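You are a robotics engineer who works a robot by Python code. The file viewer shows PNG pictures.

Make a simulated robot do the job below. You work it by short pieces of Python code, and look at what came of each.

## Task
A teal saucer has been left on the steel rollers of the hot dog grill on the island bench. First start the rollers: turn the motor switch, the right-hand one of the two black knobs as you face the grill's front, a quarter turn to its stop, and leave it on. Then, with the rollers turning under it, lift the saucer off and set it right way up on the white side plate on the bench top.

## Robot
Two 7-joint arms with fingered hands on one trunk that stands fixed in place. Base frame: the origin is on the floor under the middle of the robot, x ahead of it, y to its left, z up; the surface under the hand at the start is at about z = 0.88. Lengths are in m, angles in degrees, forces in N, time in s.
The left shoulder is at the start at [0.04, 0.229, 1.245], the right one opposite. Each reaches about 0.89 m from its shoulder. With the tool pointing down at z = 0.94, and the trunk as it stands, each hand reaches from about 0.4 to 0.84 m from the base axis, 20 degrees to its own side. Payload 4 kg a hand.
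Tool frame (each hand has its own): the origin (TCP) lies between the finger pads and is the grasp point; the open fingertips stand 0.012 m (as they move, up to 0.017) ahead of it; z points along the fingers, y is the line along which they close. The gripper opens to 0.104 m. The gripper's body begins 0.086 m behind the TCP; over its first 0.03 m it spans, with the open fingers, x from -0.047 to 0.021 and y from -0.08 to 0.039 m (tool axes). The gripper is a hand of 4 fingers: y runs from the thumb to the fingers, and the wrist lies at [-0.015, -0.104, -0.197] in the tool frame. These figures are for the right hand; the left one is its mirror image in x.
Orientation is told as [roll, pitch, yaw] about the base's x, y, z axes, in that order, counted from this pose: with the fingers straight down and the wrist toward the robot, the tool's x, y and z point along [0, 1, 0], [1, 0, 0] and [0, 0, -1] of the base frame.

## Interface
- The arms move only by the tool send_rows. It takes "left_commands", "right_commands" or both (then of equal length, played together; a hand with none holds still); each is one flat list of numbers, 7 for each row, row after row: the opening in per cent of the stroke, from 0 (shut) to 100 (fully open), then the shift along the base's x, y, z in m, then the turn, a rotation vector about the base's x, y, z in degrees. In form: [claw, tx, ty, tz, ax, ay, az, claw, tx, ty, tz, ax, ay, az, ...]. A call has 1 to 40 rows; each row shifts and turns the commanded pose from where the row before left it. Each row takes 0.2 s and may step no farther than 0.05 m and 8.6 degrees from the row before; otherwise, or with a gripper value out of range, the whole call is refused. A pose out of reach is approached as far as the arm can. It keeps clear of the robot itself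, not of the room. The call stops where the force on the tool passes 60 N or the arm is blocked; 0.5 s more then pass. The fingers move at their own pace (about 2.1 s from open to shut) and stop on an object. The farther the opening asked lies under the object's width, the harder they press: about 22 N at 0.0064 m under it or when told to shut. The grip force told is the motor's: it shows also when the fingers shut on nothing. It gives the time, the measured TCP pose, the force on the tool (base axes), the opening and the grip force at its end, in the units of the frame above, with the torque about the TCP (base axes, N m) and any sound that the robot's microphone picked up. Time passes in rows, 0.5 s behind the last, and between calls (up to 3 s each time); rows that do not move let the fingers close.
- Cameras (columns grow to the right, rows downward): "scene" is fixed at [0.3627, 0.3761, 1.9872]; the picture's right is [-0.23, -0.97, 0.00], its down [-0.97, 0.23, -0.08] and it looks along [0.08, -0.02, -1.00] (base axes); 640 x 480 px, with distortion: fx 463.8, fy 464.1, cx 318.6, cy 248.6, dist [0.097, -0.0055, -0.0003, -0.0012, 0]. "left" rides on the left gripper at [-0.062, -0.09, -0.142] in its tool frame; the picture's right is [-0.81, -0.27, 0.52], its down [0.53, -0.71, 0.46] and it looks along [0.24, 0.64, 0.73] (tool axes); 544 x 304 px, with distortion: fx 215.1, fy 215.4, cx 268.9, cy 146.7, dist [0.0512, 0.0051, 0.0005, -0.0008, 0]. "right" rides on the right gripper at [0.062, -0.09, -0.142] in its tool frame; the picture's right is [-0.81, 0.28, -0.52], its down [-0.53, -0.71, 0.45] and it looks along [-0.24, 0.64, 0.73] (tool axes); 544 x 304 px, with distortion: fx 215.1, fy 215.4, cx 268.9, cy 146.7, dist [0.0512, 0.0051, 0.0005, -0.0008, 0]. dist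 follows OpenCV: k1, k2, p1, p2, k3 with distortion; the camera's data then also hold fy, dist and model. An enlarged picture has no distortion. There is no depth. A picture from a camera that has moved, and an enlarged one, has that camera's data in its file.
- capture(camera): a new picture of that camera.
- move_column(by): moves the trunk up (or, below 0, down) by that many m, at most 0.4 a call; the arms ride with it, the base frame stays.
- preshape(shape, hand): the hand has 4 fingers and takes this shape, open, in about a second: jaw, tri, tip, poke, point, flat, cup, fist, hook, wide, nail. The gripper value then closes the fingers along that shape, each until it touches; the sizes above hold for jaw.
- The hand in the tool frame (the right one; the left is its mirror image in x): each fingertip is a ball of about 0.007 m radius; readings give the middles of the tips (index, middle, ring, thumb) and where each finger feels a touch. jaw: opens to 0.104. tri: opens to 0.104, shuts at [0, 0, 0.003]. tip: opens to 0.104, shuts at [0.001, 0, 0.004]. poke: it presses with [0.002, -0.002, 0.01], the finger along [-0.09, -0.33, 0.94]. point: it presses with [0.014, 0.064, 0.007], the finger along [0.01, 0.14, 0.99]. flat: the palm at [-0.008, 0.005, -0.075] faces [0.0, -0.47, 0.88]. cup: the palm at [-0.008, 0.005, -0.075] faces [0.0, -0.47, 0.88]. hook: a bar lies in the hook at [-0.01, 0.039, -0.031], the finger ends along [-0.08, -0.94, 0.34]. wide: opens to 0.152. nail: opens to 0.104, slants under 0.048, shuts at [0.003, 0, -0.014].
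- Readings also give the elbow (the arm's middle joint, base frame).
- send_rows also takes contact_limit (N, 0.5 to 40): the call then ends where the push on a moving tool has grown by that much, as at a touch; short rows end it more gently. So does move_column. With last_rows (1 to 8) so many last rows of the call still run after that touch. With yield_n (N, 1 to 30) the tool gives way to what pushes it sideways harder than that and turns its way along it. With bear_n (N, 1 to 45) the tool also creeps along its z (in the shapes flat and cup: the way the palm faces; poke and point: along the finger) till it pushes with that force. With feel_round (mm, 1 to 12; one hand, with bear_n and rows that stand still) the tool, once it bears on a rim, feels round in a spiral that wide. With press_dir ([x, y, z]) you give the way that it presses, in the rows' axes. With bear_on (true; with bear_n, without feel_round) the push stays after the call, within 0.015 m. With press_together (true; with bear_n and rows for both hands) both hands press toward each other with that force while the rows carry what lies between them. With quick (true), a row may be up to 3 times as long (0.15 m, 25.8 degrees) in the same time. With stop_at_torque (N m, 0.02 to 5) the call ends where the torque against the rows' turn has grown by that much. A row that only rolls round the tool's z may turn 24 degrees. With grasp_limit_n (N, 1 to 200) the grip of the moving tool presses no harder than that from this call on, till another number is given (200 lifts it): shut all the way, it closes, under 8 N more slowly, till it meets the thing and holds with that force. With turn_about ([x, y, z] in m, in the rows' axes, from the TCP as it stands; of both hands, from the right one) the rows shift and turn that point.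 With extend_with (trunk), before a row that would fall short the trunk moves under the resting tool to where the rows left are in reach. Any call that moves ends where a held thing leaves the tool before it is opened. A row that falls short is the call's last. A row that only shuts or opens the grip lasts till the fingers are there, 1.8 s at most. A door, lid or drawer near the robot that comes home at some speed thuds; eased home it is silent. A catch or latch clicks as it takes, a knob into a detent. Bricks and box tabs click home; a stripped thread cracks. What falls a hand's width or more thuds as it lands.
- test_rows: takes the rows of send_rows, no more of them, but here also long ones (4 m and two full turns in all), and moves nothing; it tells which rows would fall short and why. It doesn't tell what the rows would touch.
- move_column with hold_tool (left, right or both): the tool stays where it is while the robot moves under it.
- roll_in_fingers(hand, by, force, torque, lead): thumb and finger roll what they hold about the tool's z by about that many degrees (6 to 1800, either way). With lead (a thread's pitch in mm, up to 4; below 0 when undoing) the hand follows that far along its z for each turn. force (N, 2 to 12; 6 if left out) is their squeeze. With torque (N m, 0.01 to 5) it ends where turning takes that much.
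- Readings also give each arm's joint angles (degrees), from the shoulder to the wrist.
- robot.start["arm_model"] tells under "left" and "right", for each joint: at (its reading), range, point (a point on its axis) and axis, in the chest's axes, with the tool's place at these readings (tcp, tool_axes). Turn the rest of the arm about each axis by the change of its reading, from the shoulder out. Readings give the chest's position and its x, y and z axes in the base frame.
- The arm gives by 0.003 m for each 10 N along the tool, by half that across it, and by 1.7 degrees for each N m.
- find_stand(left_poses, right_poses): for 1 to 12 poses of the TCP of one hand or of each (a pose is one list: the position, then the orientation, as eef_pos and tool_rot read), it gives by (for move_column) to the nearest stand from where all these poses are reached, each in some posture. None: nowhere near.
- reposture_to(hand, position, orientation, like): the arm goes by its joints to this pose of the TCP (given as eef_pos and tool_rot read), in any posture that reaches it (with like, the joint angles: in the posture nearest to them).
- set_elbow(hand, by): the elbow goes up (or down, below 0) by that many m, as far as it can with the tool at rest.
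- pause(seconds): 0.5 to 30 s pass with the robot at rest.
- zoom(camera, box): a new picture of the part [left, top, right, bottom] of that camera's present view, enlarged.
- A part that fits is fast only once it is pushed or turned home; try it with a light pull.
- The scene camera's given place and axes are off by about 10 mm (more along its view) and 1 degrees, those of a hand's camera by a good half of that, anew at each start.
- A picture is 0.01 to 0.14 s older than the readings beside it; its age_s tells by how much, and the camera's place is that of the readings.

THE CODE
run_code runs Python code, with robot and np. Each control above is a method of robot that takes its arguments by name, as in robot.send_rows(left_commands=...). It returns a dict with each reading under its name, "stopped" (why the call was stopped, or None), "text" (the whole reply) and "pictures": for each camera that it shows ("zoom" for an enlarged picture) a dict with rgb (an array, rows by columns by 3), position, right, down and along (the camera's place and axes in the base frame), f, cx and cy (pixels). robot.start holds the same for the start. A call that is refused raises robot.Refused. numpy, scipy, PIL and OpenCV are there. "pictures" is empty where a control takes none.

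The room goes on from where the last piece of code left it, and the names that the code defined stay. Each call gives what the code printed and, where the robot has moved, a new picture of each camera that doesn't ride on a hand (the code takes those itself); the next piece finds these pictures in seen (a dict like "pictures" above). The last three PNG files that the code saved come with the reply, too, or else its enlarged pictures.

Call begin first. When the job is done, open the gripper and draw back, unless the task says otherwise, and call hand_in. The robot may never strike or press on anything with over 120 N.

Request:
begin()

```text
The code runs in /workdir/runs/start0.
t: 0.0
left_eef_pos: [0.3239, 0.4332, 1.2955]
left_tool_rot: [0.1, 0.0, 0.2]
left_wrist_force: [0.9, -0.4, 0.0]
left_ft_torque: [0.0, 0.01, 0.02]
left_opening: 0.1038
left_grip_force: 0.1
left_shape: jaw
left_fingertips: [[-0.0056, 0.0581, 0.0026], [0.0107, 0.0592, 0.0035], [0.0286, 0.0601, 0.0007], [-0.0001, -0.0587, 0.0026]]
left_joint angles: [36.3, 80.2, 27.5, 123.1, 95.8, -117.2, 32.1]
left_elbow: [0.0892, 0.5689, 1.2259]
right_eef_pos: [0.4529, 0.0265, 1.2415]
right_tool_rot: [-0.1, -0.1, 0.0]
right_wrist_force: [-0.7, 0.1, 0.5]
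right_ft_torque: [-0.01, -0.02, -0.01]
right_opening: 0.1036
right_grip_force: 0.1
right_shape: jaw
right_fingertips: [[0.0059, 0.0576, 0.0026], [-0.0117, 0.0597, 0.0045], [-0.0277, 0.0594, -0.0004], [0.0002, -0.0593, 0.0014]]
right_joint angles: [119.3, 17.6, -84.5, 110.9, -96.6, 95.7, -87.4]
right_elbow: [0.3339, -0.3043, 1.4113]
trunk travel left (down, up): [-0.45, 0.057]
chest position: [0.0181, 0.0015, 1.245]
chest axes: [[0.9999, 0.0, -0.0134], [0.0, 1.0, 0.0], [0.0134, 0.0, 0.9999]]
at 0 s; pictures: scene
```

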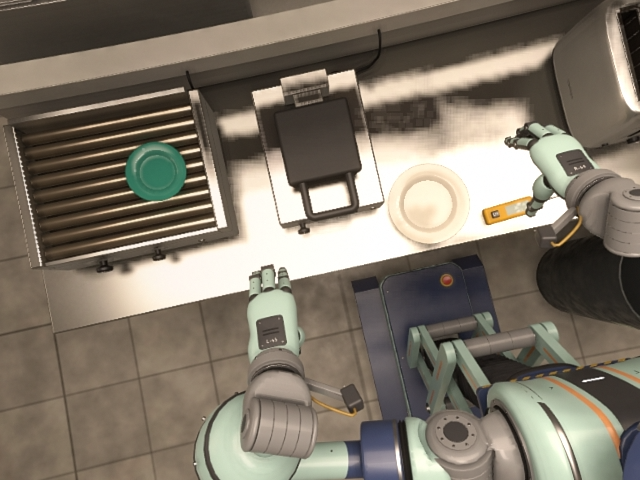

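```python
import numpy as np, cv2
from PIL import Image
print(robot.start.keys())
for k,v in robot.start.items():
    if k not in('pictures','text'): print(k,v)
p=robot.start['pictures']['scene']
print({k:v for k,v in p.items() if k!='rgb'})
z=robot.zoom(camera='scene',box=[0,70,260,300])
Image.fromarray(z['pictures']['zoom']['rgb']).save('z1.png')
print({k:v for k,v in z['pictures']['zoom'].items() if k!='rgb'})
for c in ['left','right']:
    r=robot.capture(camera=c)
    Image.fromarray(r['pictures'][c]['rgb']).save(c+'.png')
    print({k:v for k,v in r['pictures'][c].items() if k!='rgb'})
```

```text
dict_keys(['stopped', 'text', 't', 'left_eef_pos', 'left_tool_rot', 'left_wrist_force', 'left_ft_torque', 'left_opening', 'left_grip_force', 'left_shape', 'left_fingertips', 'left_joint angles', 'left_elbow', 'right_eef_pos', 'right_tool_rot', 'right_wrist_force', 'right_ft_torque', 'right_opening', 'right_grip_force', 'right_shape', 'right_fingertips', 'right_joint angles', 'right_elbow', 'trunk travel left (down, up)', 'chest position', 'chest axes', 'pictures', 'arm_model'])
stopped None
t 0.0
left_eef_pos [0.3239, 0.4332, 1.2955]
left_tool_rot [0.1, 0.0, 0.2]
left_wrist_force [0.9, -0.4, 0.0]
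left_ft_torque [0.0, 0.01, 0.02]
left_opening 0.1038
left_grip_force 0.1
left_shape jaw
left_fingertips [[-0.0056, 0.0581, 0.0026], [0.0107, 0.0592, 0.0035], [0.0286, 0.0601, 0.0007], [-0.0001, -0.0587, 0.0026]]
left_joint angles [36.3, 80.2, 27.5, 123.1, 95.8, -117.2, 32.1]
left_elbow [0.0892, 0.5689, 1.2259]
right_eef_pos [0.4529, 0.0265, 1.2415]
right_tool_rot [-0.1, -0.1, 0.0]
right_wrist_force [-0.7, 0.1, 0.5]
right_ft_torque [-0.01, -0.02, -0.01]
right_opening 0.1036
right_grip_force 0.1
right_shape jaw
right_fingertips [[0.0059, 0.0576, 0.0026], [-0.0117, 0.0597, 0.0045], [-0.0277, 0.0594, -0.0004], [0.0002, -0.0593, 0.0014]]
right_joint angles [119.3, 17.6, -84.5, 110.9, -96.6, 95.7, -87.4]
right_elbow [0.3339, -0.3043, 1.4113]
trunk travel left (down, up) [-0.45, 0.057]
chest position [0.0181, 0.0015, 1.245]
chest axes [[0.9999, 0.0, -0.0134], [0.0, 1.0, 0.0], [0.0134, 0.0, 0.9999]]
arm_model {'left': {'at': [36.26, 80.19, 27.54, 123.07, 95.83, -117.2, 32.07], 'range': [[-66.0, 170.0], [-23.0, 147.0], [-147.0, 147.0], [2.0, 144.0], [-164.0, 164.0], [-115.0, 115.0], [-172.0, 172.0]], 'point': [[0.0233, 0.1579, 0.0007], [0.0233, 0.2288, 0.0007], [0.0339, 0.3307, -0.0134], [0.0719, 0.5707, -0.0189], [0.1127, 0.5495, 0.076], [0.1786, 0.4484, 0.2533], [0.2129, 0.4485, 0.2103]], 'axis': [[0.0, -1.0, 0.0], [0.7984, 0.0, 0.6021], [-0.1026, -0.9854, 0.1361], [0.8953, -0.1511, -0.4191], [-0.3073, 0.4716, -0.8265], [-0.4118, -0.8489, -0.3313], [-0.6226, -0.0034, 0.7825]], 'slides': [False, False, False, False, False, False, False], 'tcp': [0.2883, 0.434, 0.0589], 'tool_axes': [[-0.0043, 1.0, 0.0009], [0.9996, 0.0043, 0.0263], [0.0263, 0.001, -0.9997]]}, 'right': {'at': [119.26, 17.59, -84.5, 110.94, -96.61, 95.69, -87.4], 'range': [[-66.0, 170.0], [-23.0, 147.0], [-147.0,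 147.0], [2.0, 144.0], [-164.0, 164.0], [-115.0, 115.0], [-172.0, 172.0]], 'point': [[0.0233, -0.158, 0.0007], [0.0233, -0.229, 0.0007], [0.1086, -0.2602, 0.05], [0.3141, -0.3042, 0.1721], [0.3301, -0.2021, 0.193], [0.3094, 0.0111, 0.2032], [0.3437, 0.0111, 0.1603]], 'axis': [[0.0, -1.0, 0.0], [0.5004, 0.0, -0.8658], [0.8253, -0.3023, 0.477], [-0.5232, -0.0914, 0.8473], [-0.0965, 0.9942, 0.0476], [-0.7809, -0.0459, -0.623], [0.6237, -0.0017, -0.7817]], 'slides': [False, False, False, False, False, False, False], 'tcp': [0.4193, 0.0258, 0.0089], 'tool_axes': [[0.0006, 1.0, -0.0017], [0.9996, -0.0006, 0.0277], [0.0277, -0.0017, -0.9996]]}}
{'position': array([0.3627, 0.3761, 1.9872]), 'right': array([-0.2304, -0.9731,  0.    ]), 'down': array([-0.9702,  0.2298, -0.0772]), 'along': array([ 0.0751, -0.0178, -0.997 ]), 'f': 463.8, 'cx': 318.6, 'cy': 248.6, 'fy': 464.1, 'dist': array([ 0.097 , -0.0055, -0.0003, -0.0012,  0.    ]), 'model': 'radial', 'age_s': 0.046}
{'position': array([0.3627, 0.3761, 1.9872]), 'right': array([-0.2304, -0.9731,  0.    ]), 'down': array([-0.9702,  0.2298, -0.0772]), 'along': array([ 0.0751, -0.0178, -0.997 ]), 'f': 981.0, 'cx': 684.6, 'cy': 371.6, 'age_s': 0.046}
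{'position': array([0.2319, 0.3722, 1.4373]), 'right': array([-0.2727, -0.8116, -0.5167]), 'down': array([-0.7157,  0.5301, -0.4548]), 'along': array([ 0.643 ,  0.2459, -0.7254]), 'f': 215.1, 'cx': 268.9, 'cy': 146.7, 'fy': 215.4, 'dist': array([ 0.0512,  0.0051,  0.0005, -0.0008,  0.    ]), 'model': 'radial', 'age_s': 0.041}
{'position': array([0.3636, 0.0892, 1.3865]), 'right': array([ 0.2742, -0.81  ,  0.5184]), 'down': array([-0.713 , -0.533 , -0.4556]), 'along': array([ 0.6453, -0.2446, -0.7237]), 'f': 215.1, 'cx': 268.9, 'cy': 146.7, 'fy': 215.4, 'dist': array([ 0.0512,  0.0051,  0.0005, -0.0008,  0.    ]), 'model': 'radial', 'age_s': 0.038}
at 0 s; pictures: z1.png, left.png, right.png
```

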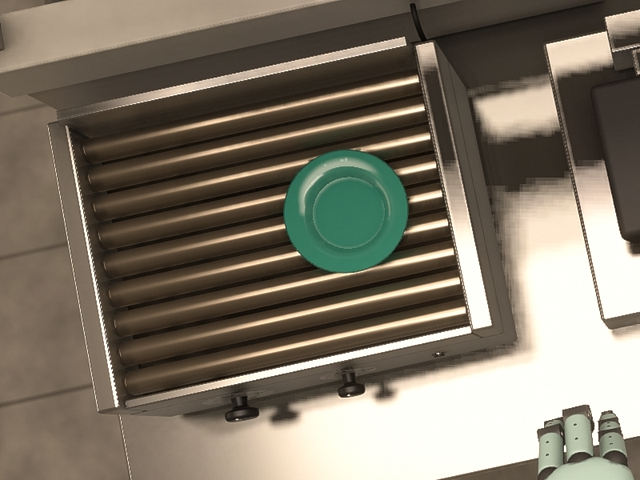

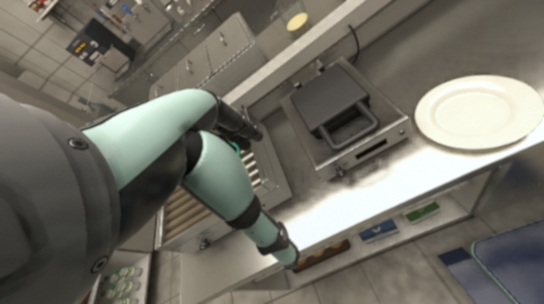

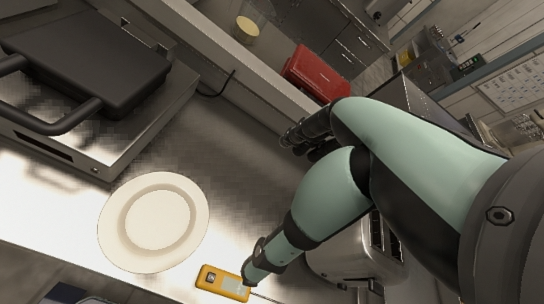

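```python
from scipy.spatial.transform import Rotation as Rot
np.set_printoptions(precision=4,suppress=True,linewidth=150)
def ray(p,u,v):
    fy=p.get('fy',p['f'])
    if 'dist' in p and p['dist'] is not None:
        K=np.array([[p['f'],0,p['cx']],[0,fy,p['cy']],[0,0,1.]])
        x,y=cv2.undistortPoints(np.array([[[u,v]]],float),K,np.array(p['dist']))[0,0]
    else:
        x=(u-p['cx'])/p['f'];y=(v-p['cy'])/fy
    d=np.array(p['right'])*x+np.array(p['down'])*y+np.array(p['along'])
    return np.array(p['position']),d/np.linalg.norm(d)
def atz(p,u,v,z):
    o,d=ray(p,u,v);return o+d*(z-o[2])/d[2]
def proj(p,X):
    X=np.atleast_2d(X)-p['position']
    c=np.stack([X@p['right'],X@p['down'],X@p['along']],1)
    x=c[:,0]/c[:,2];y=c[:,1]/c[:,2]
    if 'dist' in p and p['dist'] is not None:
        k1,k2,p1,p2,k3=p['dist'];r2=x*x+y*y
        f=1+k1*r2+k2*r2**2+k3*r2**3
        x,y=x*f+2*p1*x*y+p2*(r2+2*x*x),y*f+p1*(r2+2*y*y)+2*p2*x*y
    return np.stack([x*p['f']+p['cx'],y*p.get('fy',p['f'])+p['cy']],1)
def tri(*obs):
    A=np.zeros((3,3));b=np.zeros(3);rs=[]
    for p,u,v in obs:
        o,d=ray(p,u,v);M=np.eye(3)-np.outer(d,d);A+=M;b+=M@o;rs.append((o,M))
    X=np.linalg.solve(A,b)
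    return X,[float(np.linalg.norm(M@(X-o))) for o,M in rs]
S0=robot.start['pictures']['scene']
Z1=z['pictures']['zoom']
L0=robot.capture(camera='left')['pictures']['left']
R0=robot.capture(camera='right')['pictures']['right']
print('plate',tri((S0,429,204),(L0,476,110),(R0,155,220)))
for n,(u,v) in dict(benchFL=(54,332),benchF=(560,222),plate=(429,204),plateL=(389,204),plateR=(469,204)).items(): print(n,atz(S0,u,v,0.88))
for zz in (0.95,1.0,1.05):
  for n,(u,v) in dict(saucer=(346,211),sL=(284,211),sR=(409,211),knobR=(351,391),knobL=(242,413),FL=(100,412),FR=(492,333),BR=(436,42),BL=(49,122)).items(): print(zz,n,atz(Z1,u,v,zz))
a=robot.zoom(camera='scene',box=[110,125,220,215]);Image.fromarray(a['pictures']['zoom']['rgb']).save('z1.png');Zs=a['pictures']['zoom']
a=robot.zoom(camera='scene',box=[85,215,245,290]);Image.fromarray(a['pictures']['zoom']['rgb']).save('z2.png');Zk=a['pictures']['zoom']
a=robot.zoom(camera='scene',box=[370,150,550,260]);Image.fromarray(a['pictures']['zoom']['rgb']).save('z3.png');Zp=a['pictures']['zoom']
```

```text
plate (array([0.4831, 0.083 , 0.887 ]), [0.008721977088488618, 0.002903914339957258, 0.006149114558422687])
benchFL [0.3993 0.9888 0.88  ]
benchF [ 0.3762 -0.2102  0.88  ]
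plate [0.4894 0.0739 0.88  ]
plateL [0.5117 0.1667 0.88  ]
plateR [ 0.4672 -0.0179  0.88  ]
0.95 saucer [0.693  0.6716 0.95  ]
0.95 sL [0.7083 0.7364 0.95  ]
0.95 sR [0.6774 0.6058 0.95  ]
0.95 knobR [0.5022 0.7061 0.95  ]
0.95 knobL [0.5059 0.8229 0.95  ]
0.95 FL [0.5415 0.9688 0.95  ]
0.95 FR [0.5281 0.5474 0.95  ]
0.95 BR [0.8535 0.538  0.95  ]
0.95 BL [0.8628 0.9642 0.95  ]
1.0 saucer [0.6771 0.6574 1.    ]
1.0 sL [0.6917 0.719  1.    ]
1.0 sR [0.6622 0.5947 1.    ]
1.0 knobR [0.4954 0.6902 1.    ]
1.0 knobL [0.499  0.8014 1.    ]
1.0 FL [0.5329 0.9402 1.    ]
1.0 FR [0.5201 0.5392 1.    ]
1.0 BR [0.8298 0.5302 1.    ]
1.0 BL [0.8387 0.9359 1.    ]
1.05 saucer [0.6611 0.6431 1.05  ]
1.05 sL [0.675  0.7017 1.05  ]
1.05 sR [0.6471 0.5836 1.05  ]
1.05 knobR [0.4887 0.6742 1.05  ]
1.05 knobL [0.4921 0.7799 1.05  ]
1.05 FL [0.5243 0.9117 1.05  ]
1.05 FR [0.5122 0.5309 1.05  ]
1.05 BR [0.8061 0.5224 1.05  ]
1.05 BL [0.8146 0.9075 1.05  ]
at 0 s; pictures: z1.png, z2.png, z3.png
```

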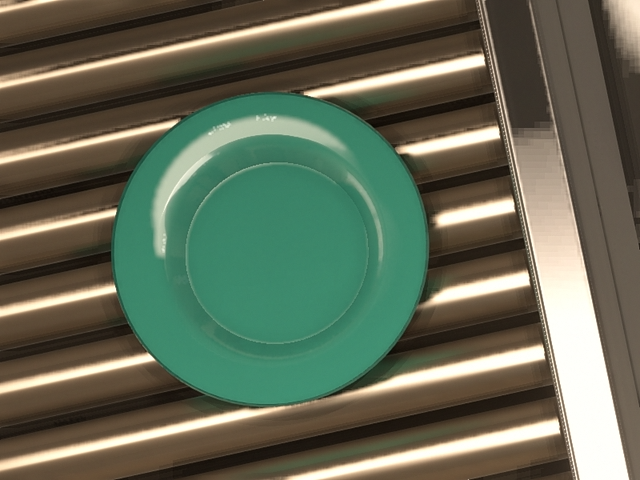

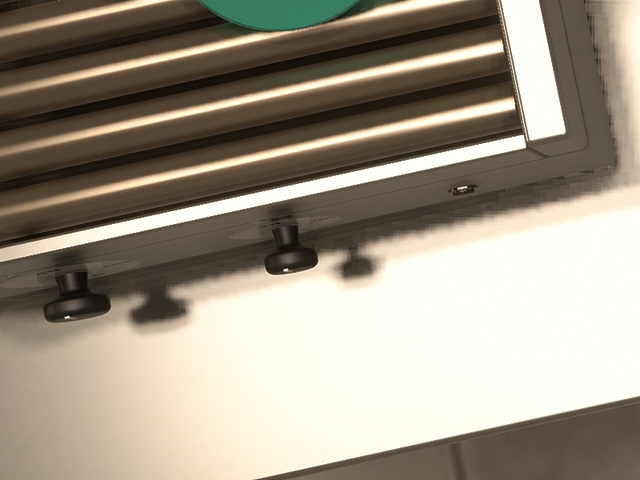

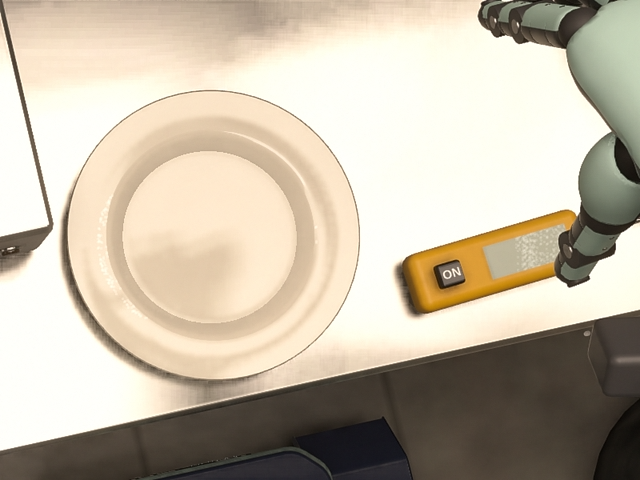

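```python
Rz0=np.array([[0,1,0],[1,0,0],[0,0,-1.]]).T
def R_of(rpy): return Rot.from_euler('xyz',rpy,degrees=True).as_matrix()@Rz0
def rpy_of(R): return Rot.from_matrix(R@Rz0.T).as_euler('xyz',degrees=True)
def Rax(ax,deg): return Rot.from_rotvec(np.radians(deg)*np.array(ax,float)/np.linalg.norm(ax)).as_matrix()
def Ryz(y,z):
    z=np.array(z,float);z/=np.linalg.norm(z);y=np.array(y,float);y-=z*(y@z);y/=np.linalg.norm(y)
    return np.stack([np.cross(y,z),y,z],1)
ST={'r':robot.start,'claw':{'left':100,'right':100}}
def upd(r):
    if 'left_eef_pos' in r: ST['r']=r
    return r
def pose(h='left'):
    r=ST['r'];return np.array(r[h+'_eef_pos']),R_of(r[h+'_tool_rot'])
def show(r,h='left'):
    print('t',r.get('t'),'stopped:',r.get('stopped'))
    print(' pos',r[h+'_eef_pos'],'rot',r[h+'_tool_rot'],'F',r[h+'_wrist_force'],'T',r[h+'_ft_torque'],'open',r[h+'_opening'],'grip',r[h+'_grip_force'])
    print(' q',r[h+'_joint angles'],'elbow',r[h+'_elbow'],'chest',r['chest position'])
    for k in r:
        if ('sound' in k or 'touch' in k) : print(' ',k,r[k])
def mkrows(p0,R0_,p1,R1,claw,step=0.03,astep=6,n=None):
    d=np.array(p1)-p0;rv=np.degrees(Rot.from_matrix(R1@R0_.T).as_rotvec())
    if n is None: n=max(1,int(np.ceil(max(np.linalg.norm(d)/step,np.linalg.norm(rv)/astep))))
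    return [[claw,*(d/n),*(rv/n)] for _ in range(n)]
def flat(rows): return [float(x) for r in rows for x in r]
def path(wps,h='left',claw=None,step=0.03,astep=6,start=None):
    p,R=pose(h) if start is None else start
    claw=ST['claw'][h] if claw is None else claw
    rows=[]
    for p1,R1 in wps:
        p1=p if p1 is None else np.array(p1,float);R1=R if R1 is None else R1
        rows+=mkrows(p,R,p1,R1,claw,step,astep);p,R=p1,R1
    return rows
def send(rows,h='left',**kw):
    for i in range(0,len(rows),40):
        r=upd(robot.send_rows(**{h+'_commands':flat(rows[i:i+40])},**kw));ST['claw'][h]=rows[i:i+40][-1][0]
        if r['stopped']: break
    show(r,h);return r
def go(p=None,R=None,h='left',claw=None,step=0.03,astep=6,**kw):
    return send(path([(p,R)],h,claw,step,astep),h,**kw)
def test(wps,h='left',start=None):
    rows=path(wps,h,step=0.05,astep=8.5,start=start)
    if len(rows)>40: rows=path(wps,h,step=0.15,astep=25,start=start)
    r=robot.test_rows(**{h+'_commands':flat(rows)});print(len(rows),r['text']);return r
def cap(c='left',name=None,scale=2):
    p=robot.capture(camera=c)['pictures'][c]
    im=Image.fromarray(p['rgb']);im=im.resize((im.width*scale,im.height*scale),Image.BICUBIC);im.save(name or c+'.png');return p
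def zoom(c,box,name='z.png'):
    p=robot.zoom(camera=c,box=[int(b) for b in box])['pictures']['zoom'];Image.fromarray(p['rgb']).save(name);return p
Rk=Ryz([0,1,0],[1,0,0])
print(rpy_of(Rk))
Rv=Rax([0,1,0],15)@Rax([1,0,0],-30)@Rk
test([([0.36,0.62,1.15],Rv),([0.36,0.70,1.03],Rv)])
for a in (-120,-90,-60,-30,0,30,60,90):
    R=Rax([1,0,0],a)@Rk
    print(a,robot.find_stand(left_poses=[[0.5,0.7,0.95,*map(float,rpy_of(R))]])['text'])
```

```text
[-90.   0.  90.]
19 every row is in reach
left fingertips at the last pose, as now bent (base frame): [[0.355, 0.755, 1.006], [0.352, 0.747, 0.991], [0.344, 0.74, 0.977], [0.367, 0.651, 1.058]]
-120 by: -0.2
solution.py:74: UserWarning: Gimbal lock detected. Setting third angle to zero since it is not possible to uniquely determine all angles.
-90 by: -0.1
-60 by: 0.0
-30 by: 0.0
0 by: -0.1
30 by: -0.1
60 by: -0.3
90 by: -0.4
at 0 s; pictures: scene
```

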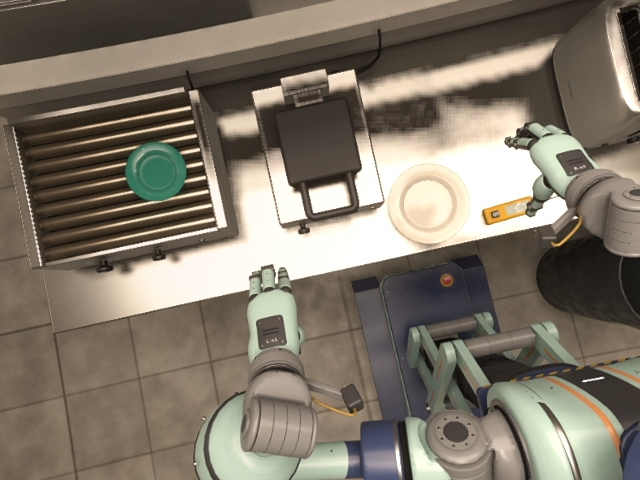

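```python
import warnings;warnings.filterwarnings('ignore')
r=send(path([([0.36,0.62,1.15],Rv),([0.36,0.70,1.03],Rv)]))
L1=cap('left')
```

```text
t 6.7 stopped: None
 pos [0.359, 0.6998, 1.0316] rot [-72.9, 29.1, 98.7] F [-0.1, 0.0, -0.3] T [-0.02, -0.03, 0.06] open 0.1038 grip 0.0
 q [-9.1, 23.9, 64.8, 114.3, 36.2, -70.2, 95.4] elbow [0.0052, 0.3912, 0.9426] chest [0.018, 0.0015, 1.2447]
at 7 s; pictures: scene, left.png
```

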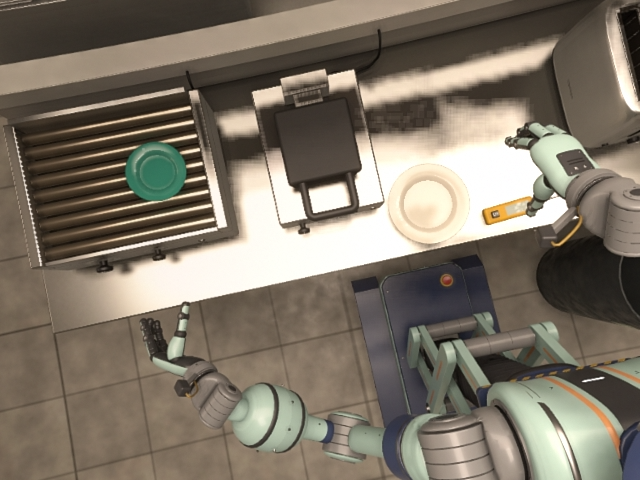

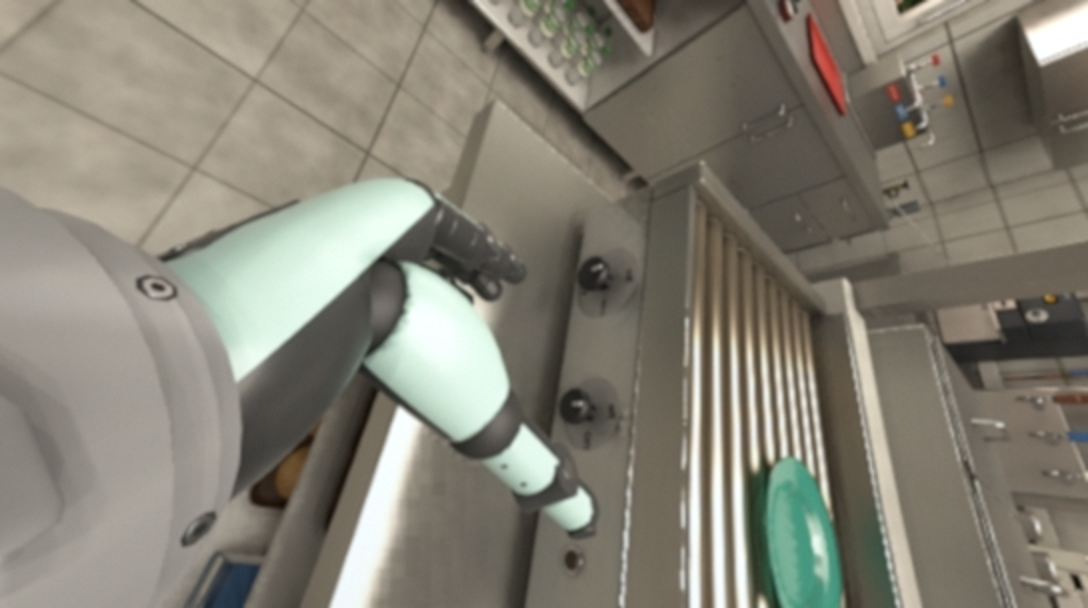

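```python
def rot90(name):
    Image.open(name).rotate(90,expand=True).save(name.replace('.png','r.png'))
K1=zoom('left',[260,175,340,235],'k1.png')
K2=zoom('left',[260,110,340,170],'k2.png')
K3=zoom('left',[330,204,460,304],'k3.png')
print(K1['rgb'].shape)
```

```text
(307, 544, 3)
at 7 s; pictures: k1.png, k2.png, k3.png
```

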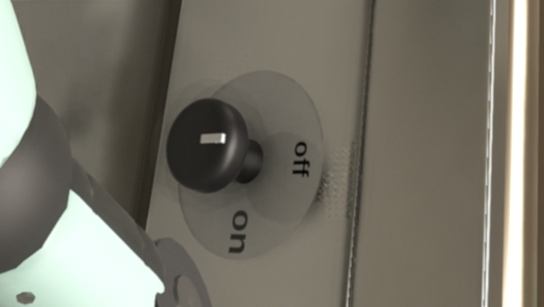

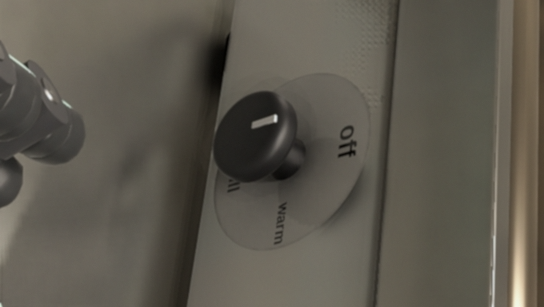

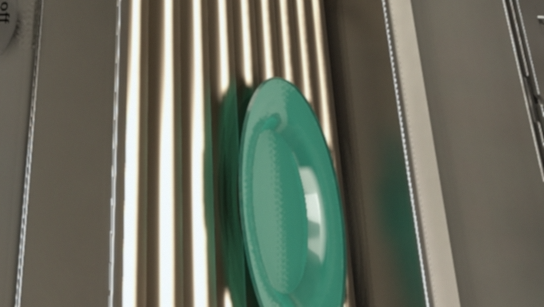

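```python
VIEWS={}
def view(name,targets={},half=30):
    p=cap('left',name+'.png');VIEWS[name]=dict(p=p,pose=pose(),z={})
    for k,(X,hw) in targets.items():
        u,v=proj(p,X)[0]
        hh=hw*304/544
        if not(0<u<544 and 0<v<304): print(k,'out of view',u,v);continue
        l=int(np.clip(u-hw,0,544-2*hw));t=int(np.clip(v-hh,0,304-2*hh))
        VIEWS[name]['z'][k]=zoom('left',[l,t,l+2*hw,t+2*hh],name+'_'+k+'.png')
    return p
VIEWS['v1']=dict(p=L1,pose=pose(),z=dict(k=K1,k2=K2,s=K3))
print(tri((Zk,287,269),(K1,201,142)))
print(tri((Zk,70,317),(K2,252,126)))
Xk=tri((Zk,287,269),(K1,201,142))[0]
r=go([0.40,0.76,1.0],Rax([0,1,0],10)@Rax([1,0,0],-45)@Rk)
view('v2',dict(k=(Xk,50),s=([0.67,0.65,1.03],80)));
```

```text
(array([0.504 , 0.7266, 0.9113]), [0.005171666367117788, 0.005171666367118006])
(array([0.5021, 0.8502, 0.9169]), [0.007716239743674294, 0.007716239743674306])
t 7.9 stopped: None
 pos [0.3985, 0.7603, 0.9998] rot [-75.9, 44.0, 99.5] F [-0.5, 0.8, -0.5] T [-0.01, 0.0, -0.01] open 0.1038 grip 0.0
 q [0.7, 30.7, 62.8, 93.6, 39.8, -69.3, 97.8] elbow [0.061, 0.4271, 0.9654] chest [0.0179, 0.0015, 1.2447]
s out of view 388.5238488212221 352.6940535732689
at 8 s; pictures: scene, v2.png, v2_k.png
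```

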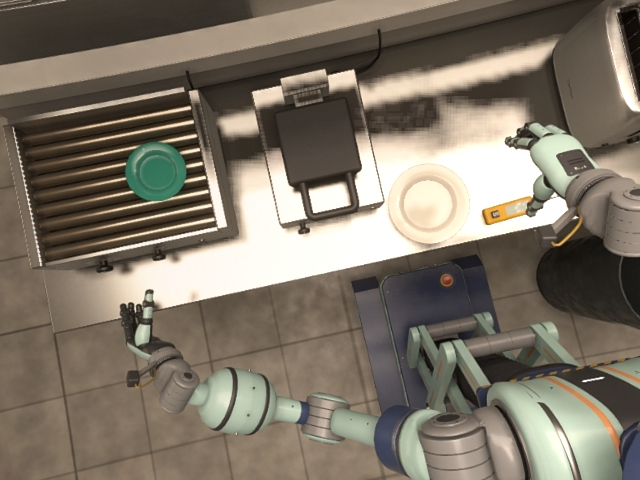

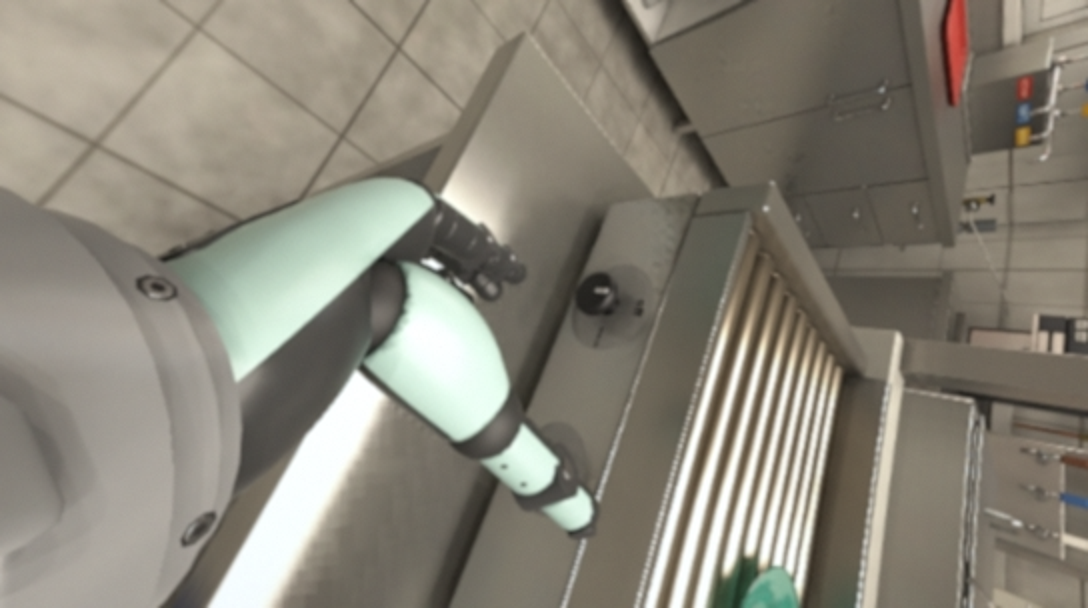

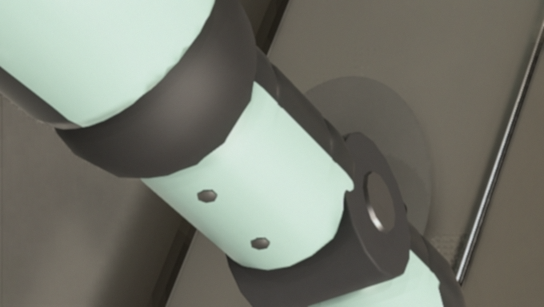

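```python
VIEWS['v2']['z']['k2']=zoom('left',[260,120,340,170],'v2_k2.png')
r=go([0.40,0.60,1.0],Rax([0,1,0],10)@Rax([1,0,0],-45)@Rk)
view('v3',dict(k=(Xk,50),s=([0.67,0.65,1.0],80)));
```

```text
t 9.6 stopped: None
 pos [0.4019, 0.5989, 0.9991] rot [-76.1, 44.0, 100.0] F [0.2, 0.1, -0.3] T [-0.01, 0.0, -0.02] open 0.1038 grip 0.1
 q [-4.2, 11.5, 55.3, 125.0, 26.8, -75.8, 111.2] elbow [0.0333, 0.3228, 0.912] chest [0.0179, 0.0018, 1.2451]
at 10 s; pictures: scene, v3.png, v3_k.png, v3_s.png
```

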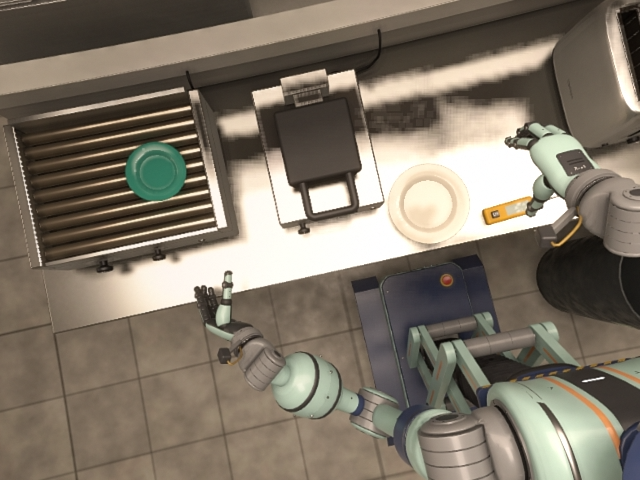

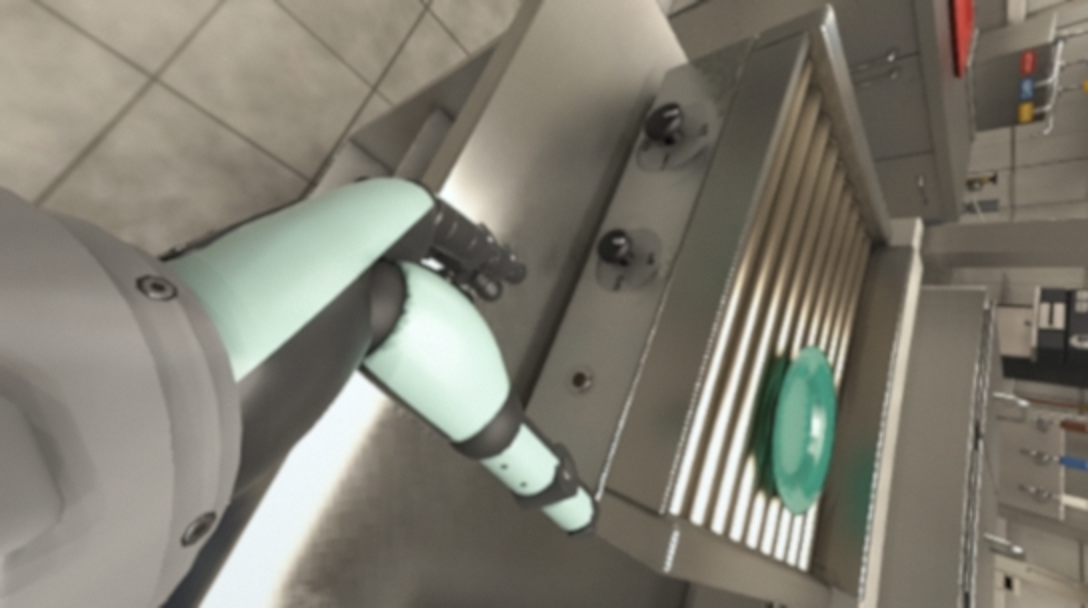

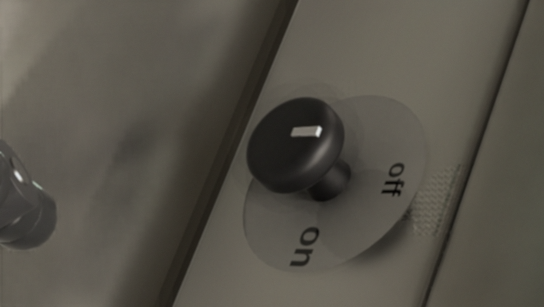

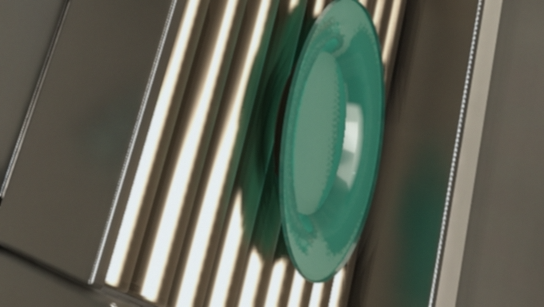

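```python
V3k=VIEWS['v3']['z']['k']
print('mark',tri((K1,212,138),(V3k,306,131)))
print('mark+scene',tri((K1,212,138),(V3k,306,131),(Zk,286,269)))
print('off',tri((K1,301,159),(V3k,394,180)))
print('on',tri((K1,238,233),(V3k,305,247)))
VIEWS['v3']['z']['k2']=zoom('left',[292,40,372,90],'v3_k2.png')
Rv4=Rax([0,1,0],40)@Rax([1,0,0],-45)@Rk
test([([0.40,0.60,1.13],None),([0.52,0.58,1.15],Rv4)])
```

```text
mark (array([0.4965, 0.7301, 0.9257]), [0.0007753748482179464, 0.0007753748482182981])
mark+scene (array([0.5008, 0.7275, 0.9214]), [0.003939598490590906, 0.005135229573674933, 0.008868748795213622])
off (array([0.5232, 0.7303, 0.9392]), [0.0007526421132106853, 0.0007526421132107306])
on (array([0.522 , 0.7072, 0.9179]), [0.0008125852202917663, 0.0008125852202917404])
7 every row is in reach
left fingertips at the last pose, as now bent (base frame): [[0.498, 0.627, 1.119], [0.49, 0.616, 1.109], [0.479, 0.605, 1.102], [0.547, 0.541, 1.18]]
at 10 s; pictures: scene, v3_k2.png
```

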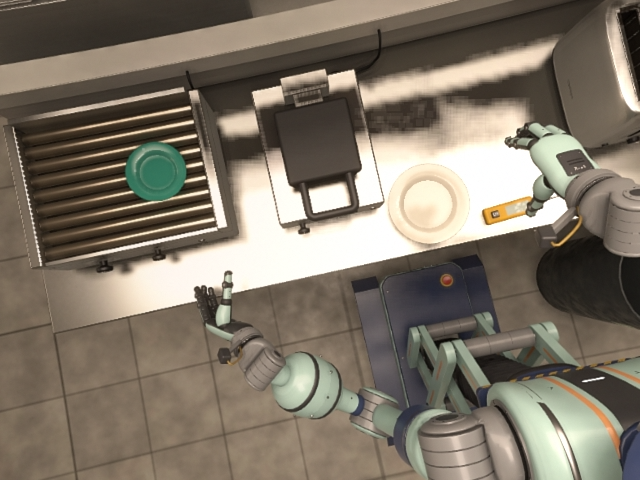

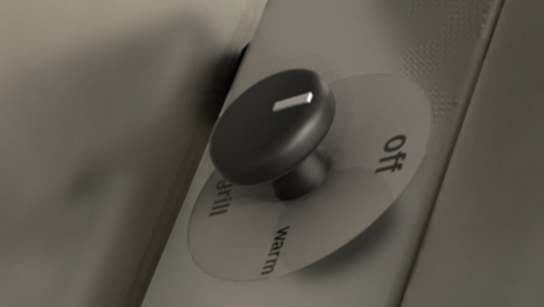

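```python
r=send(path([([0.40,0.60,1.13],None),([0.52,0.58,1.15],Rv4)]))
view('v4',dict(s=([0.67,0.66,1.0],110)));
```

```text
t 12.4 stopped: None
 pos [0.5184, 0.5833, 1.1483] rot [-39.9, 32.5, 123.1] F [-0.4, 0.0, -0.7] T [-0.01, 0.01, -0.02] open 0.1038 grip 0.1
 q [33.9, 56.8, 7.0, 104.9, 32.6, -116.8, 138.4] elbow [0.1681, 0.5175, 1.1091] chest [0.0171, 0.0004, 1.244]
at 12 s; pictures: scene, v4.png, v4_s.png
```

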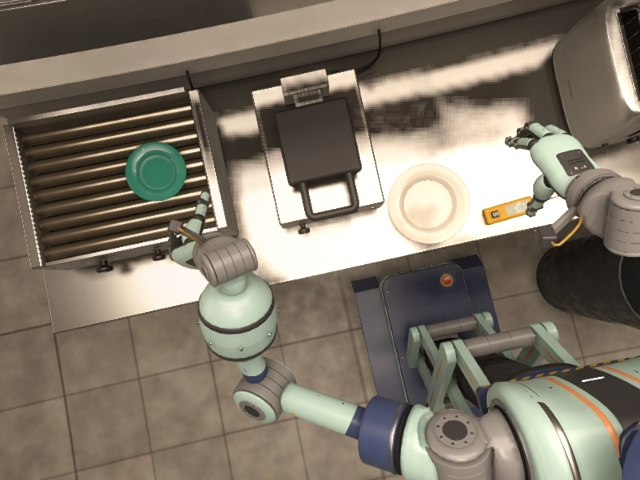

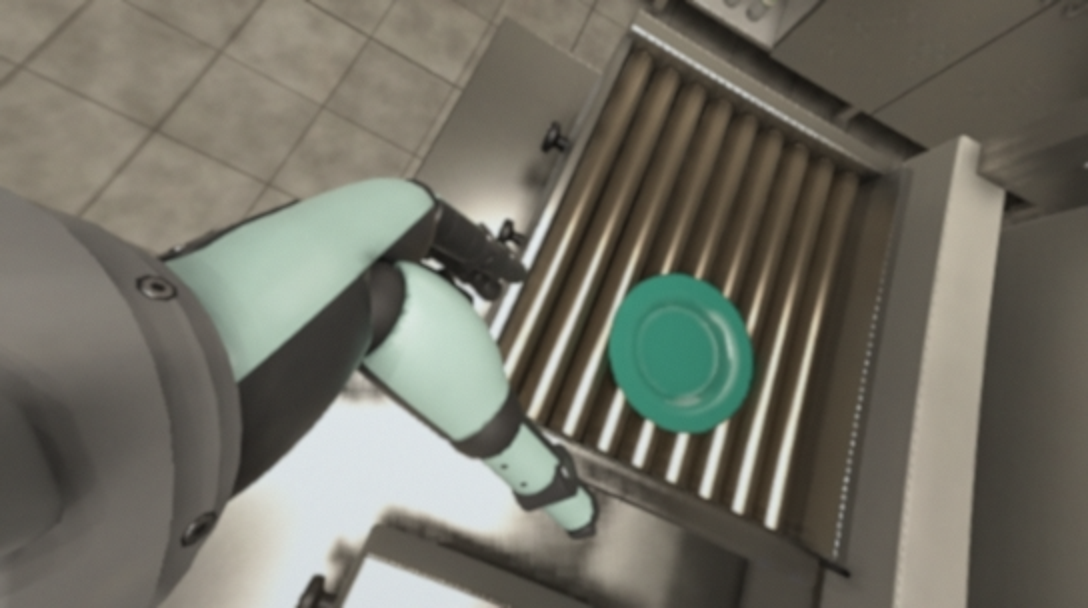

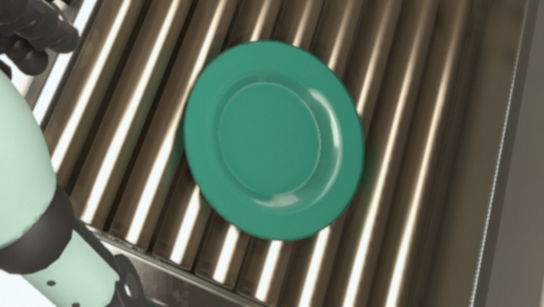

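```python
from scipy.optimize import least_squares
def tealmask(rgb):
    f=rgb.astype(float)
    m=((f[...,1]-f[...,0])>0.28*f[...,1])&(f[...,1]>55)&(f[...,2]>f[...,0])
    m=cv2.morphologyEx(m.astype(np.uint8),cv2.MORPH_OPEN,np.ones((3,3),np.uint8))
    return m
def contour(rgb):
    m=tealmask(rgb);cs,_=cv2.findContours(m,cv2.RETR_EXTERNAL,cv2.CHAIN_APPROX_NONE)
    c=max(cs,key=cv2.contourArea)[:,0,:].astype(float);return c
def circ_at(p,c,zz):
    P=np.array([atz(p,u,v,zz) for u,v in c[::max(1,len(c)//150)]])[:,:2]
    s=least_squares(lambda x:np.linalg.norm(P-x[:2],axis=1)-x[2],[*P.mean(0),0.06],loss='soft_l1',f_scale=0.001)
    return s.x,np.sqrt(np.mean(s.fun**2))
V4s=VIEWS['v4']['z']['s'];V3s=VIEWS['v3']['z']['s']
for zz in (0.98,0.99,1.0,1.01,1.02,1.03):
    print(zz,[circ_at(p,contour(p['rgb']),zz) for p in (Zs,V4s)])
# manual rim points in v3_s
c3=np.array([(345,-1),(362,8),(377,35),(384,80),(383,130),(375,185),(358,238),(338,270),(318,283),(300,275),(286,245),(279,195),(280,145),(288,95),(303,48),(322,15)],float)
for zz in (0.98,0.99,1.0,1.01,1.02,1.03): print(zz,circ_at(V3s,c3,zz))
```

```text
0.98 [(array([0.6836, 0.6634, 0.0651]), np.float64(0.00047090031537439403)), (array([0.6745, 0.6777, 0.0708]), np.float64(0.0012417373480309475))]
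0.99 [(array([0.6804, 0.6605, 0.0644]), np.float64(0.0004662044735293689)), (array([0.6689, 0.6743, 0.0688]), np.float64(0.0012052539378044997))]
1.0 [(array([0.6773, 0.6577, 0.0638]), np.float64(0.00046150905799295574)), (array([0.6633, 0.6709, 0.0667]), np.float64(0.0011687746978474242))]
1.01 [(array([0.6741, 0.6548, 0.0631]), np.float64(0.00045681406783134145)), (array([0.6577, 0.6676, 0.0647]), np.float64(0.0011322999689120658))]
1.02 [(array([0.6709, 0.652 , 0.0625]), np.float64(0.00045211950970664046)), (array([0.652 , 0.6642, 0.0626]), np.float64(0.0010958301615090974))]
1.03 [(array([0.6677, 0.6491, 0.0619]), np.float64(0.0004474253784452973)), (array([0.6464, 0.6609, 0.0605]), np.float64(0.0010593656072341352))]
0.98 (array([0.818 , 0.6971, 0.0935]), np.float64(0.004348044846467744))
0.99 (array([0.7822, 0.6892, 0.0873]), np.float64(0.004053923691532608))
1.0 (array([0.7464, 0.6812, 0.0811]), np.float64(0.0037606812002282633))
1.01 (array([0.7105, 0.6733, 0.0749]), np.float64(0.003468407430620275))
1.02 (array([0.6747, 0.6653, 0.0687]), np.float64(0.0031771735803247624))
1.03 (array([0.6389, 0.6574, 0.0625]), np.float64(0.0028870051496537696))
at 12 s; pictures: none, as the robot has not moved
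```

```python
import time
AM=robot.start['arm_model']['left']
q0=np.array(AM['at']);PT=np.array(AM['point']);AX=np.array(AM['axis']);AX/=np.linalg.norm(AX,axis=1)[:,None]
RNG=np.array(AM['range']);T0=np.array(AM['tcp']);TA=np.array(AM['tool_axes']).T
def fk(q,chest=None,CA=None,full=False):
    r=ST['r'];chest=np.array(r['chest position']) if chest is None else chest
    CA=np.array(r['chest axes']).T if CA is None else CA
    R=np.eye(3);t=np.zeros(3);pts=[]
    for i in range(7):
        pts.append(chest+CA@(R@PT[i]+t))
        Ri=Rot.from_rotvec(AX[i]*np.radians(q[i]-q0[i])).as_matrix()
        t=R@(PT[i]-Ri@PT[i])+t;R=R@Ri
    p=chest+CA@(R@T0+t);Rt=CA@R@TA
    return (p,Rt,np.array(pts)) if full else (p,Rt)
p,R=fk(ST['r']['left_joint angles']);print(p,pose()[0],rpy_of(R),ST['r']['left_tool_rot'],ST['r']['chest axes'])
def ik(p,R,qs,dz=0,w=1e-4,margin=2):
    chest=np.array([0.018,0.0015,1.245+dz])
    def f(q):
        a,B=fk(q,chest);return np.r_[(a-p),0.2*Rot.from_matrix(B@R.T).as_rotvec(),w*np.radians(q-qs)]
    s=least_squares(f,np.clip(qs,RNG[:,0]+margin+.1,RNG[:,1]-margin-.1),bounds=(RNG[:,0]+margin,RNG[:,1]-margin),max_nfev=60)
    return s.x,np.linalg.norm(s.fun[:3]),np.degrees(np.linalg.norm(s.fun[3:6])/0.2)
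for x in (0.59,0.66,0.72,0.76):
  for yaw in (0,30,45,60,90):
    print(x,yaw,robot.find_stand(left_poses=[[x,0.663,1.02,0,0,yaw]])['text'],end=' | ')
  print()
```

```text
[0.5044 0.582  1.1558] [0.5184 0.5833 1.1483] [-40.5298  32.8939 122.5585] [-39.9, 32.5, 123.1] [[0.9999, 0.0, -0.0134], [0.0, 1.0, -0.0002], [0.0134, 0.0002, 0.9999]]
0.59 0 by: None | 0.59 30 by: 0.0 | 0.59 45 by: 0.0 | 0.59 60 by: 0.0 | 0.59 90 by: 0.0 | 
0.66 0 by: None | 0.66 30 by: None | 0.66 45 by: None | 0.66 60 by: None | 0.66 90 by: None | 
0.72 0 by: None | 0.72 30 by: None | 0.72 45 by: None | 0.72 60 by: None | 0.72 90 by: None | 
0.76 0 by: None | 0.76 30 by: None | 0.76 45 by: None | 0.76 60 by: None | 0.76 90 by: None |
at 12 s; pictures: scene
```

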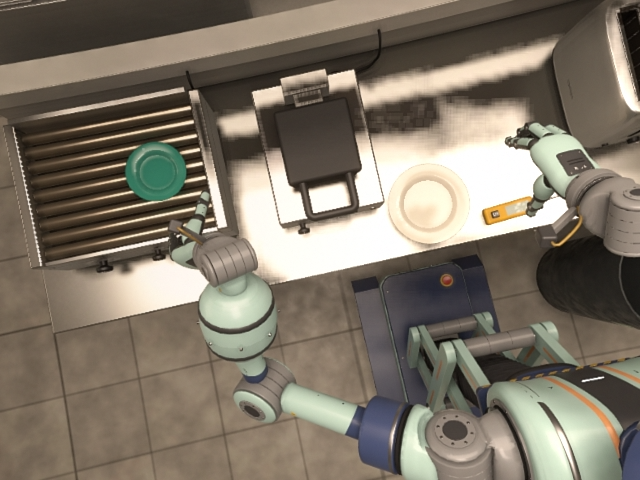

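```python
def mosaic(c='left',S=3):
    W,H=(544,304) if c!='scene' else (640,480)
    tiles=[]
    for i in range(S):
        for j in range(S):
            b=[W*i//S-4,H*j//S-3,W*(i+1)//S+4,H*(j+1)//S+3]
            b=[max(b[0],0),max(b[1],0),min(b[2],W),min(b[3],H)]
            tiles.append(robot.zoom(camera=c,box=b)['pictures']['zoom'])
    f=(215.1 if c!='scene' else 463.8)*S;cx=W*S/2;cy=H*S/2
    out=np.zeros((H*S,W*S,3),np.uint8)
    for t in tiles:
        s=f/t['f'];M=np.array([[s,0,cx-s*t['cx']],[0,s,cy-s*t['cy']]])
        w=cv2.warpAffine(t['rgb'],M,(W*S,H*S),flags=cv2.INTER_CUBIC,borderMode=cv2.BORDER_REPLICATE)
        m=cv2.warpAffine(np.ones(t['rgb'].shape[:2],np.uint8),M,(W*S,H*S),flags=cv2.INTER_NEAREST)>0
        out[m]=w[m]
    t=tiles[0]
    return dict(rgb=out,position=t['position'],right=t['right'],down=t['down'],along=t['along'],f=f,cx=cx,cy=cy,pose=pose())
MV={}
def mview(name):
    t=time.time();m=mosaic();MV[name]=m;Image.fromarray(m['rgb']).save(name+'.png');print('mosaic',time.time()-t);return m
mview('m4')
r=upd(robot.preshape(shape='wide',hand='left'));show(r);print(r['left_fingertips'])
TIPS={}
for c in (100,90,85,80,75,100):
    r=upd(robot.send_rows(left_commands=[c,0,0,0,0,0,0]));print(c,r['t'],r['left_opening'],r['left_fingertips']);TIPS[c]=np.array(r['left_fingertips'])
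mview('m4w');
```

```text
mosaic 8.0896635055542
t 13.3 stopped: None
 pos [0.5206, 0.5821, 1.15] rot [-40.3, 32.7, 122.8] F [-1.5, 0.0, 0.7] T [-0.04, 0.03, 0.01] open 0.1503 grip 0.2
 q [33.9, 56.7, 7.2, 105.1, 32.5, -116.7, 138.5] elbow [0.1693, 0.5179, 1.1099] chest [0.0172, 0.0002, 1.244]
[[-0.0064, 0.0824, -0.0139], [0.0107, 0.0811, -0.0117], [0.028, 0.0791, -0.0129], [-0.0003, -0.0837, -0.0151]]
100 14.2 0.1516 [[-0.0064, 0.0824, -0.0139], [0.0111, 0.0833, -0.013], [0.0285, 0.0838, -0.0171], [-0.0005, -0.0837, -0.0156]]
90 15.7 0.1382 [[-0.0055, 0.075, -0.0071], [0.0108, 0.0754, -0.0069], [0.0287, 0.0764, -0.0109], [0.0003, -0.077, -0.0071]]
85 17.0 0.1296 [[-0.006, 0.0717, -0.0049], [0.0114, 0.0714, -0.0042], [0.0272, 0.0719, -0.0074], [-0.0004, -0.0716, -0.0059]]
80 18.3 0.1226 [[-0.0058, 0.0672, -0.0026], [0.011, 0.0679, -0.0022], [0.0267, 0.0671, -0.0054], [-0.0002, -0.0681, -0.0035]]
75 19.4 0.1063 [[-0.006, 0.0574, 0.002], [0.0114, 0.0601, 0.0022], [0.0275, 0.065, -0.0012], [0.0005, -0.0506, 0.0023]]
100 20.7 0.1518 [[-0.0057, 0.0832, -0.0141], [0.0104, 0.0825, -0.0126], [0.027, 0.084, -0.0169], [-0.0001, -0.0843, -0.0153]]
mosaic 7.456882476806641
at 21 s; pictures: scene, m4.png, m4w.png
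```

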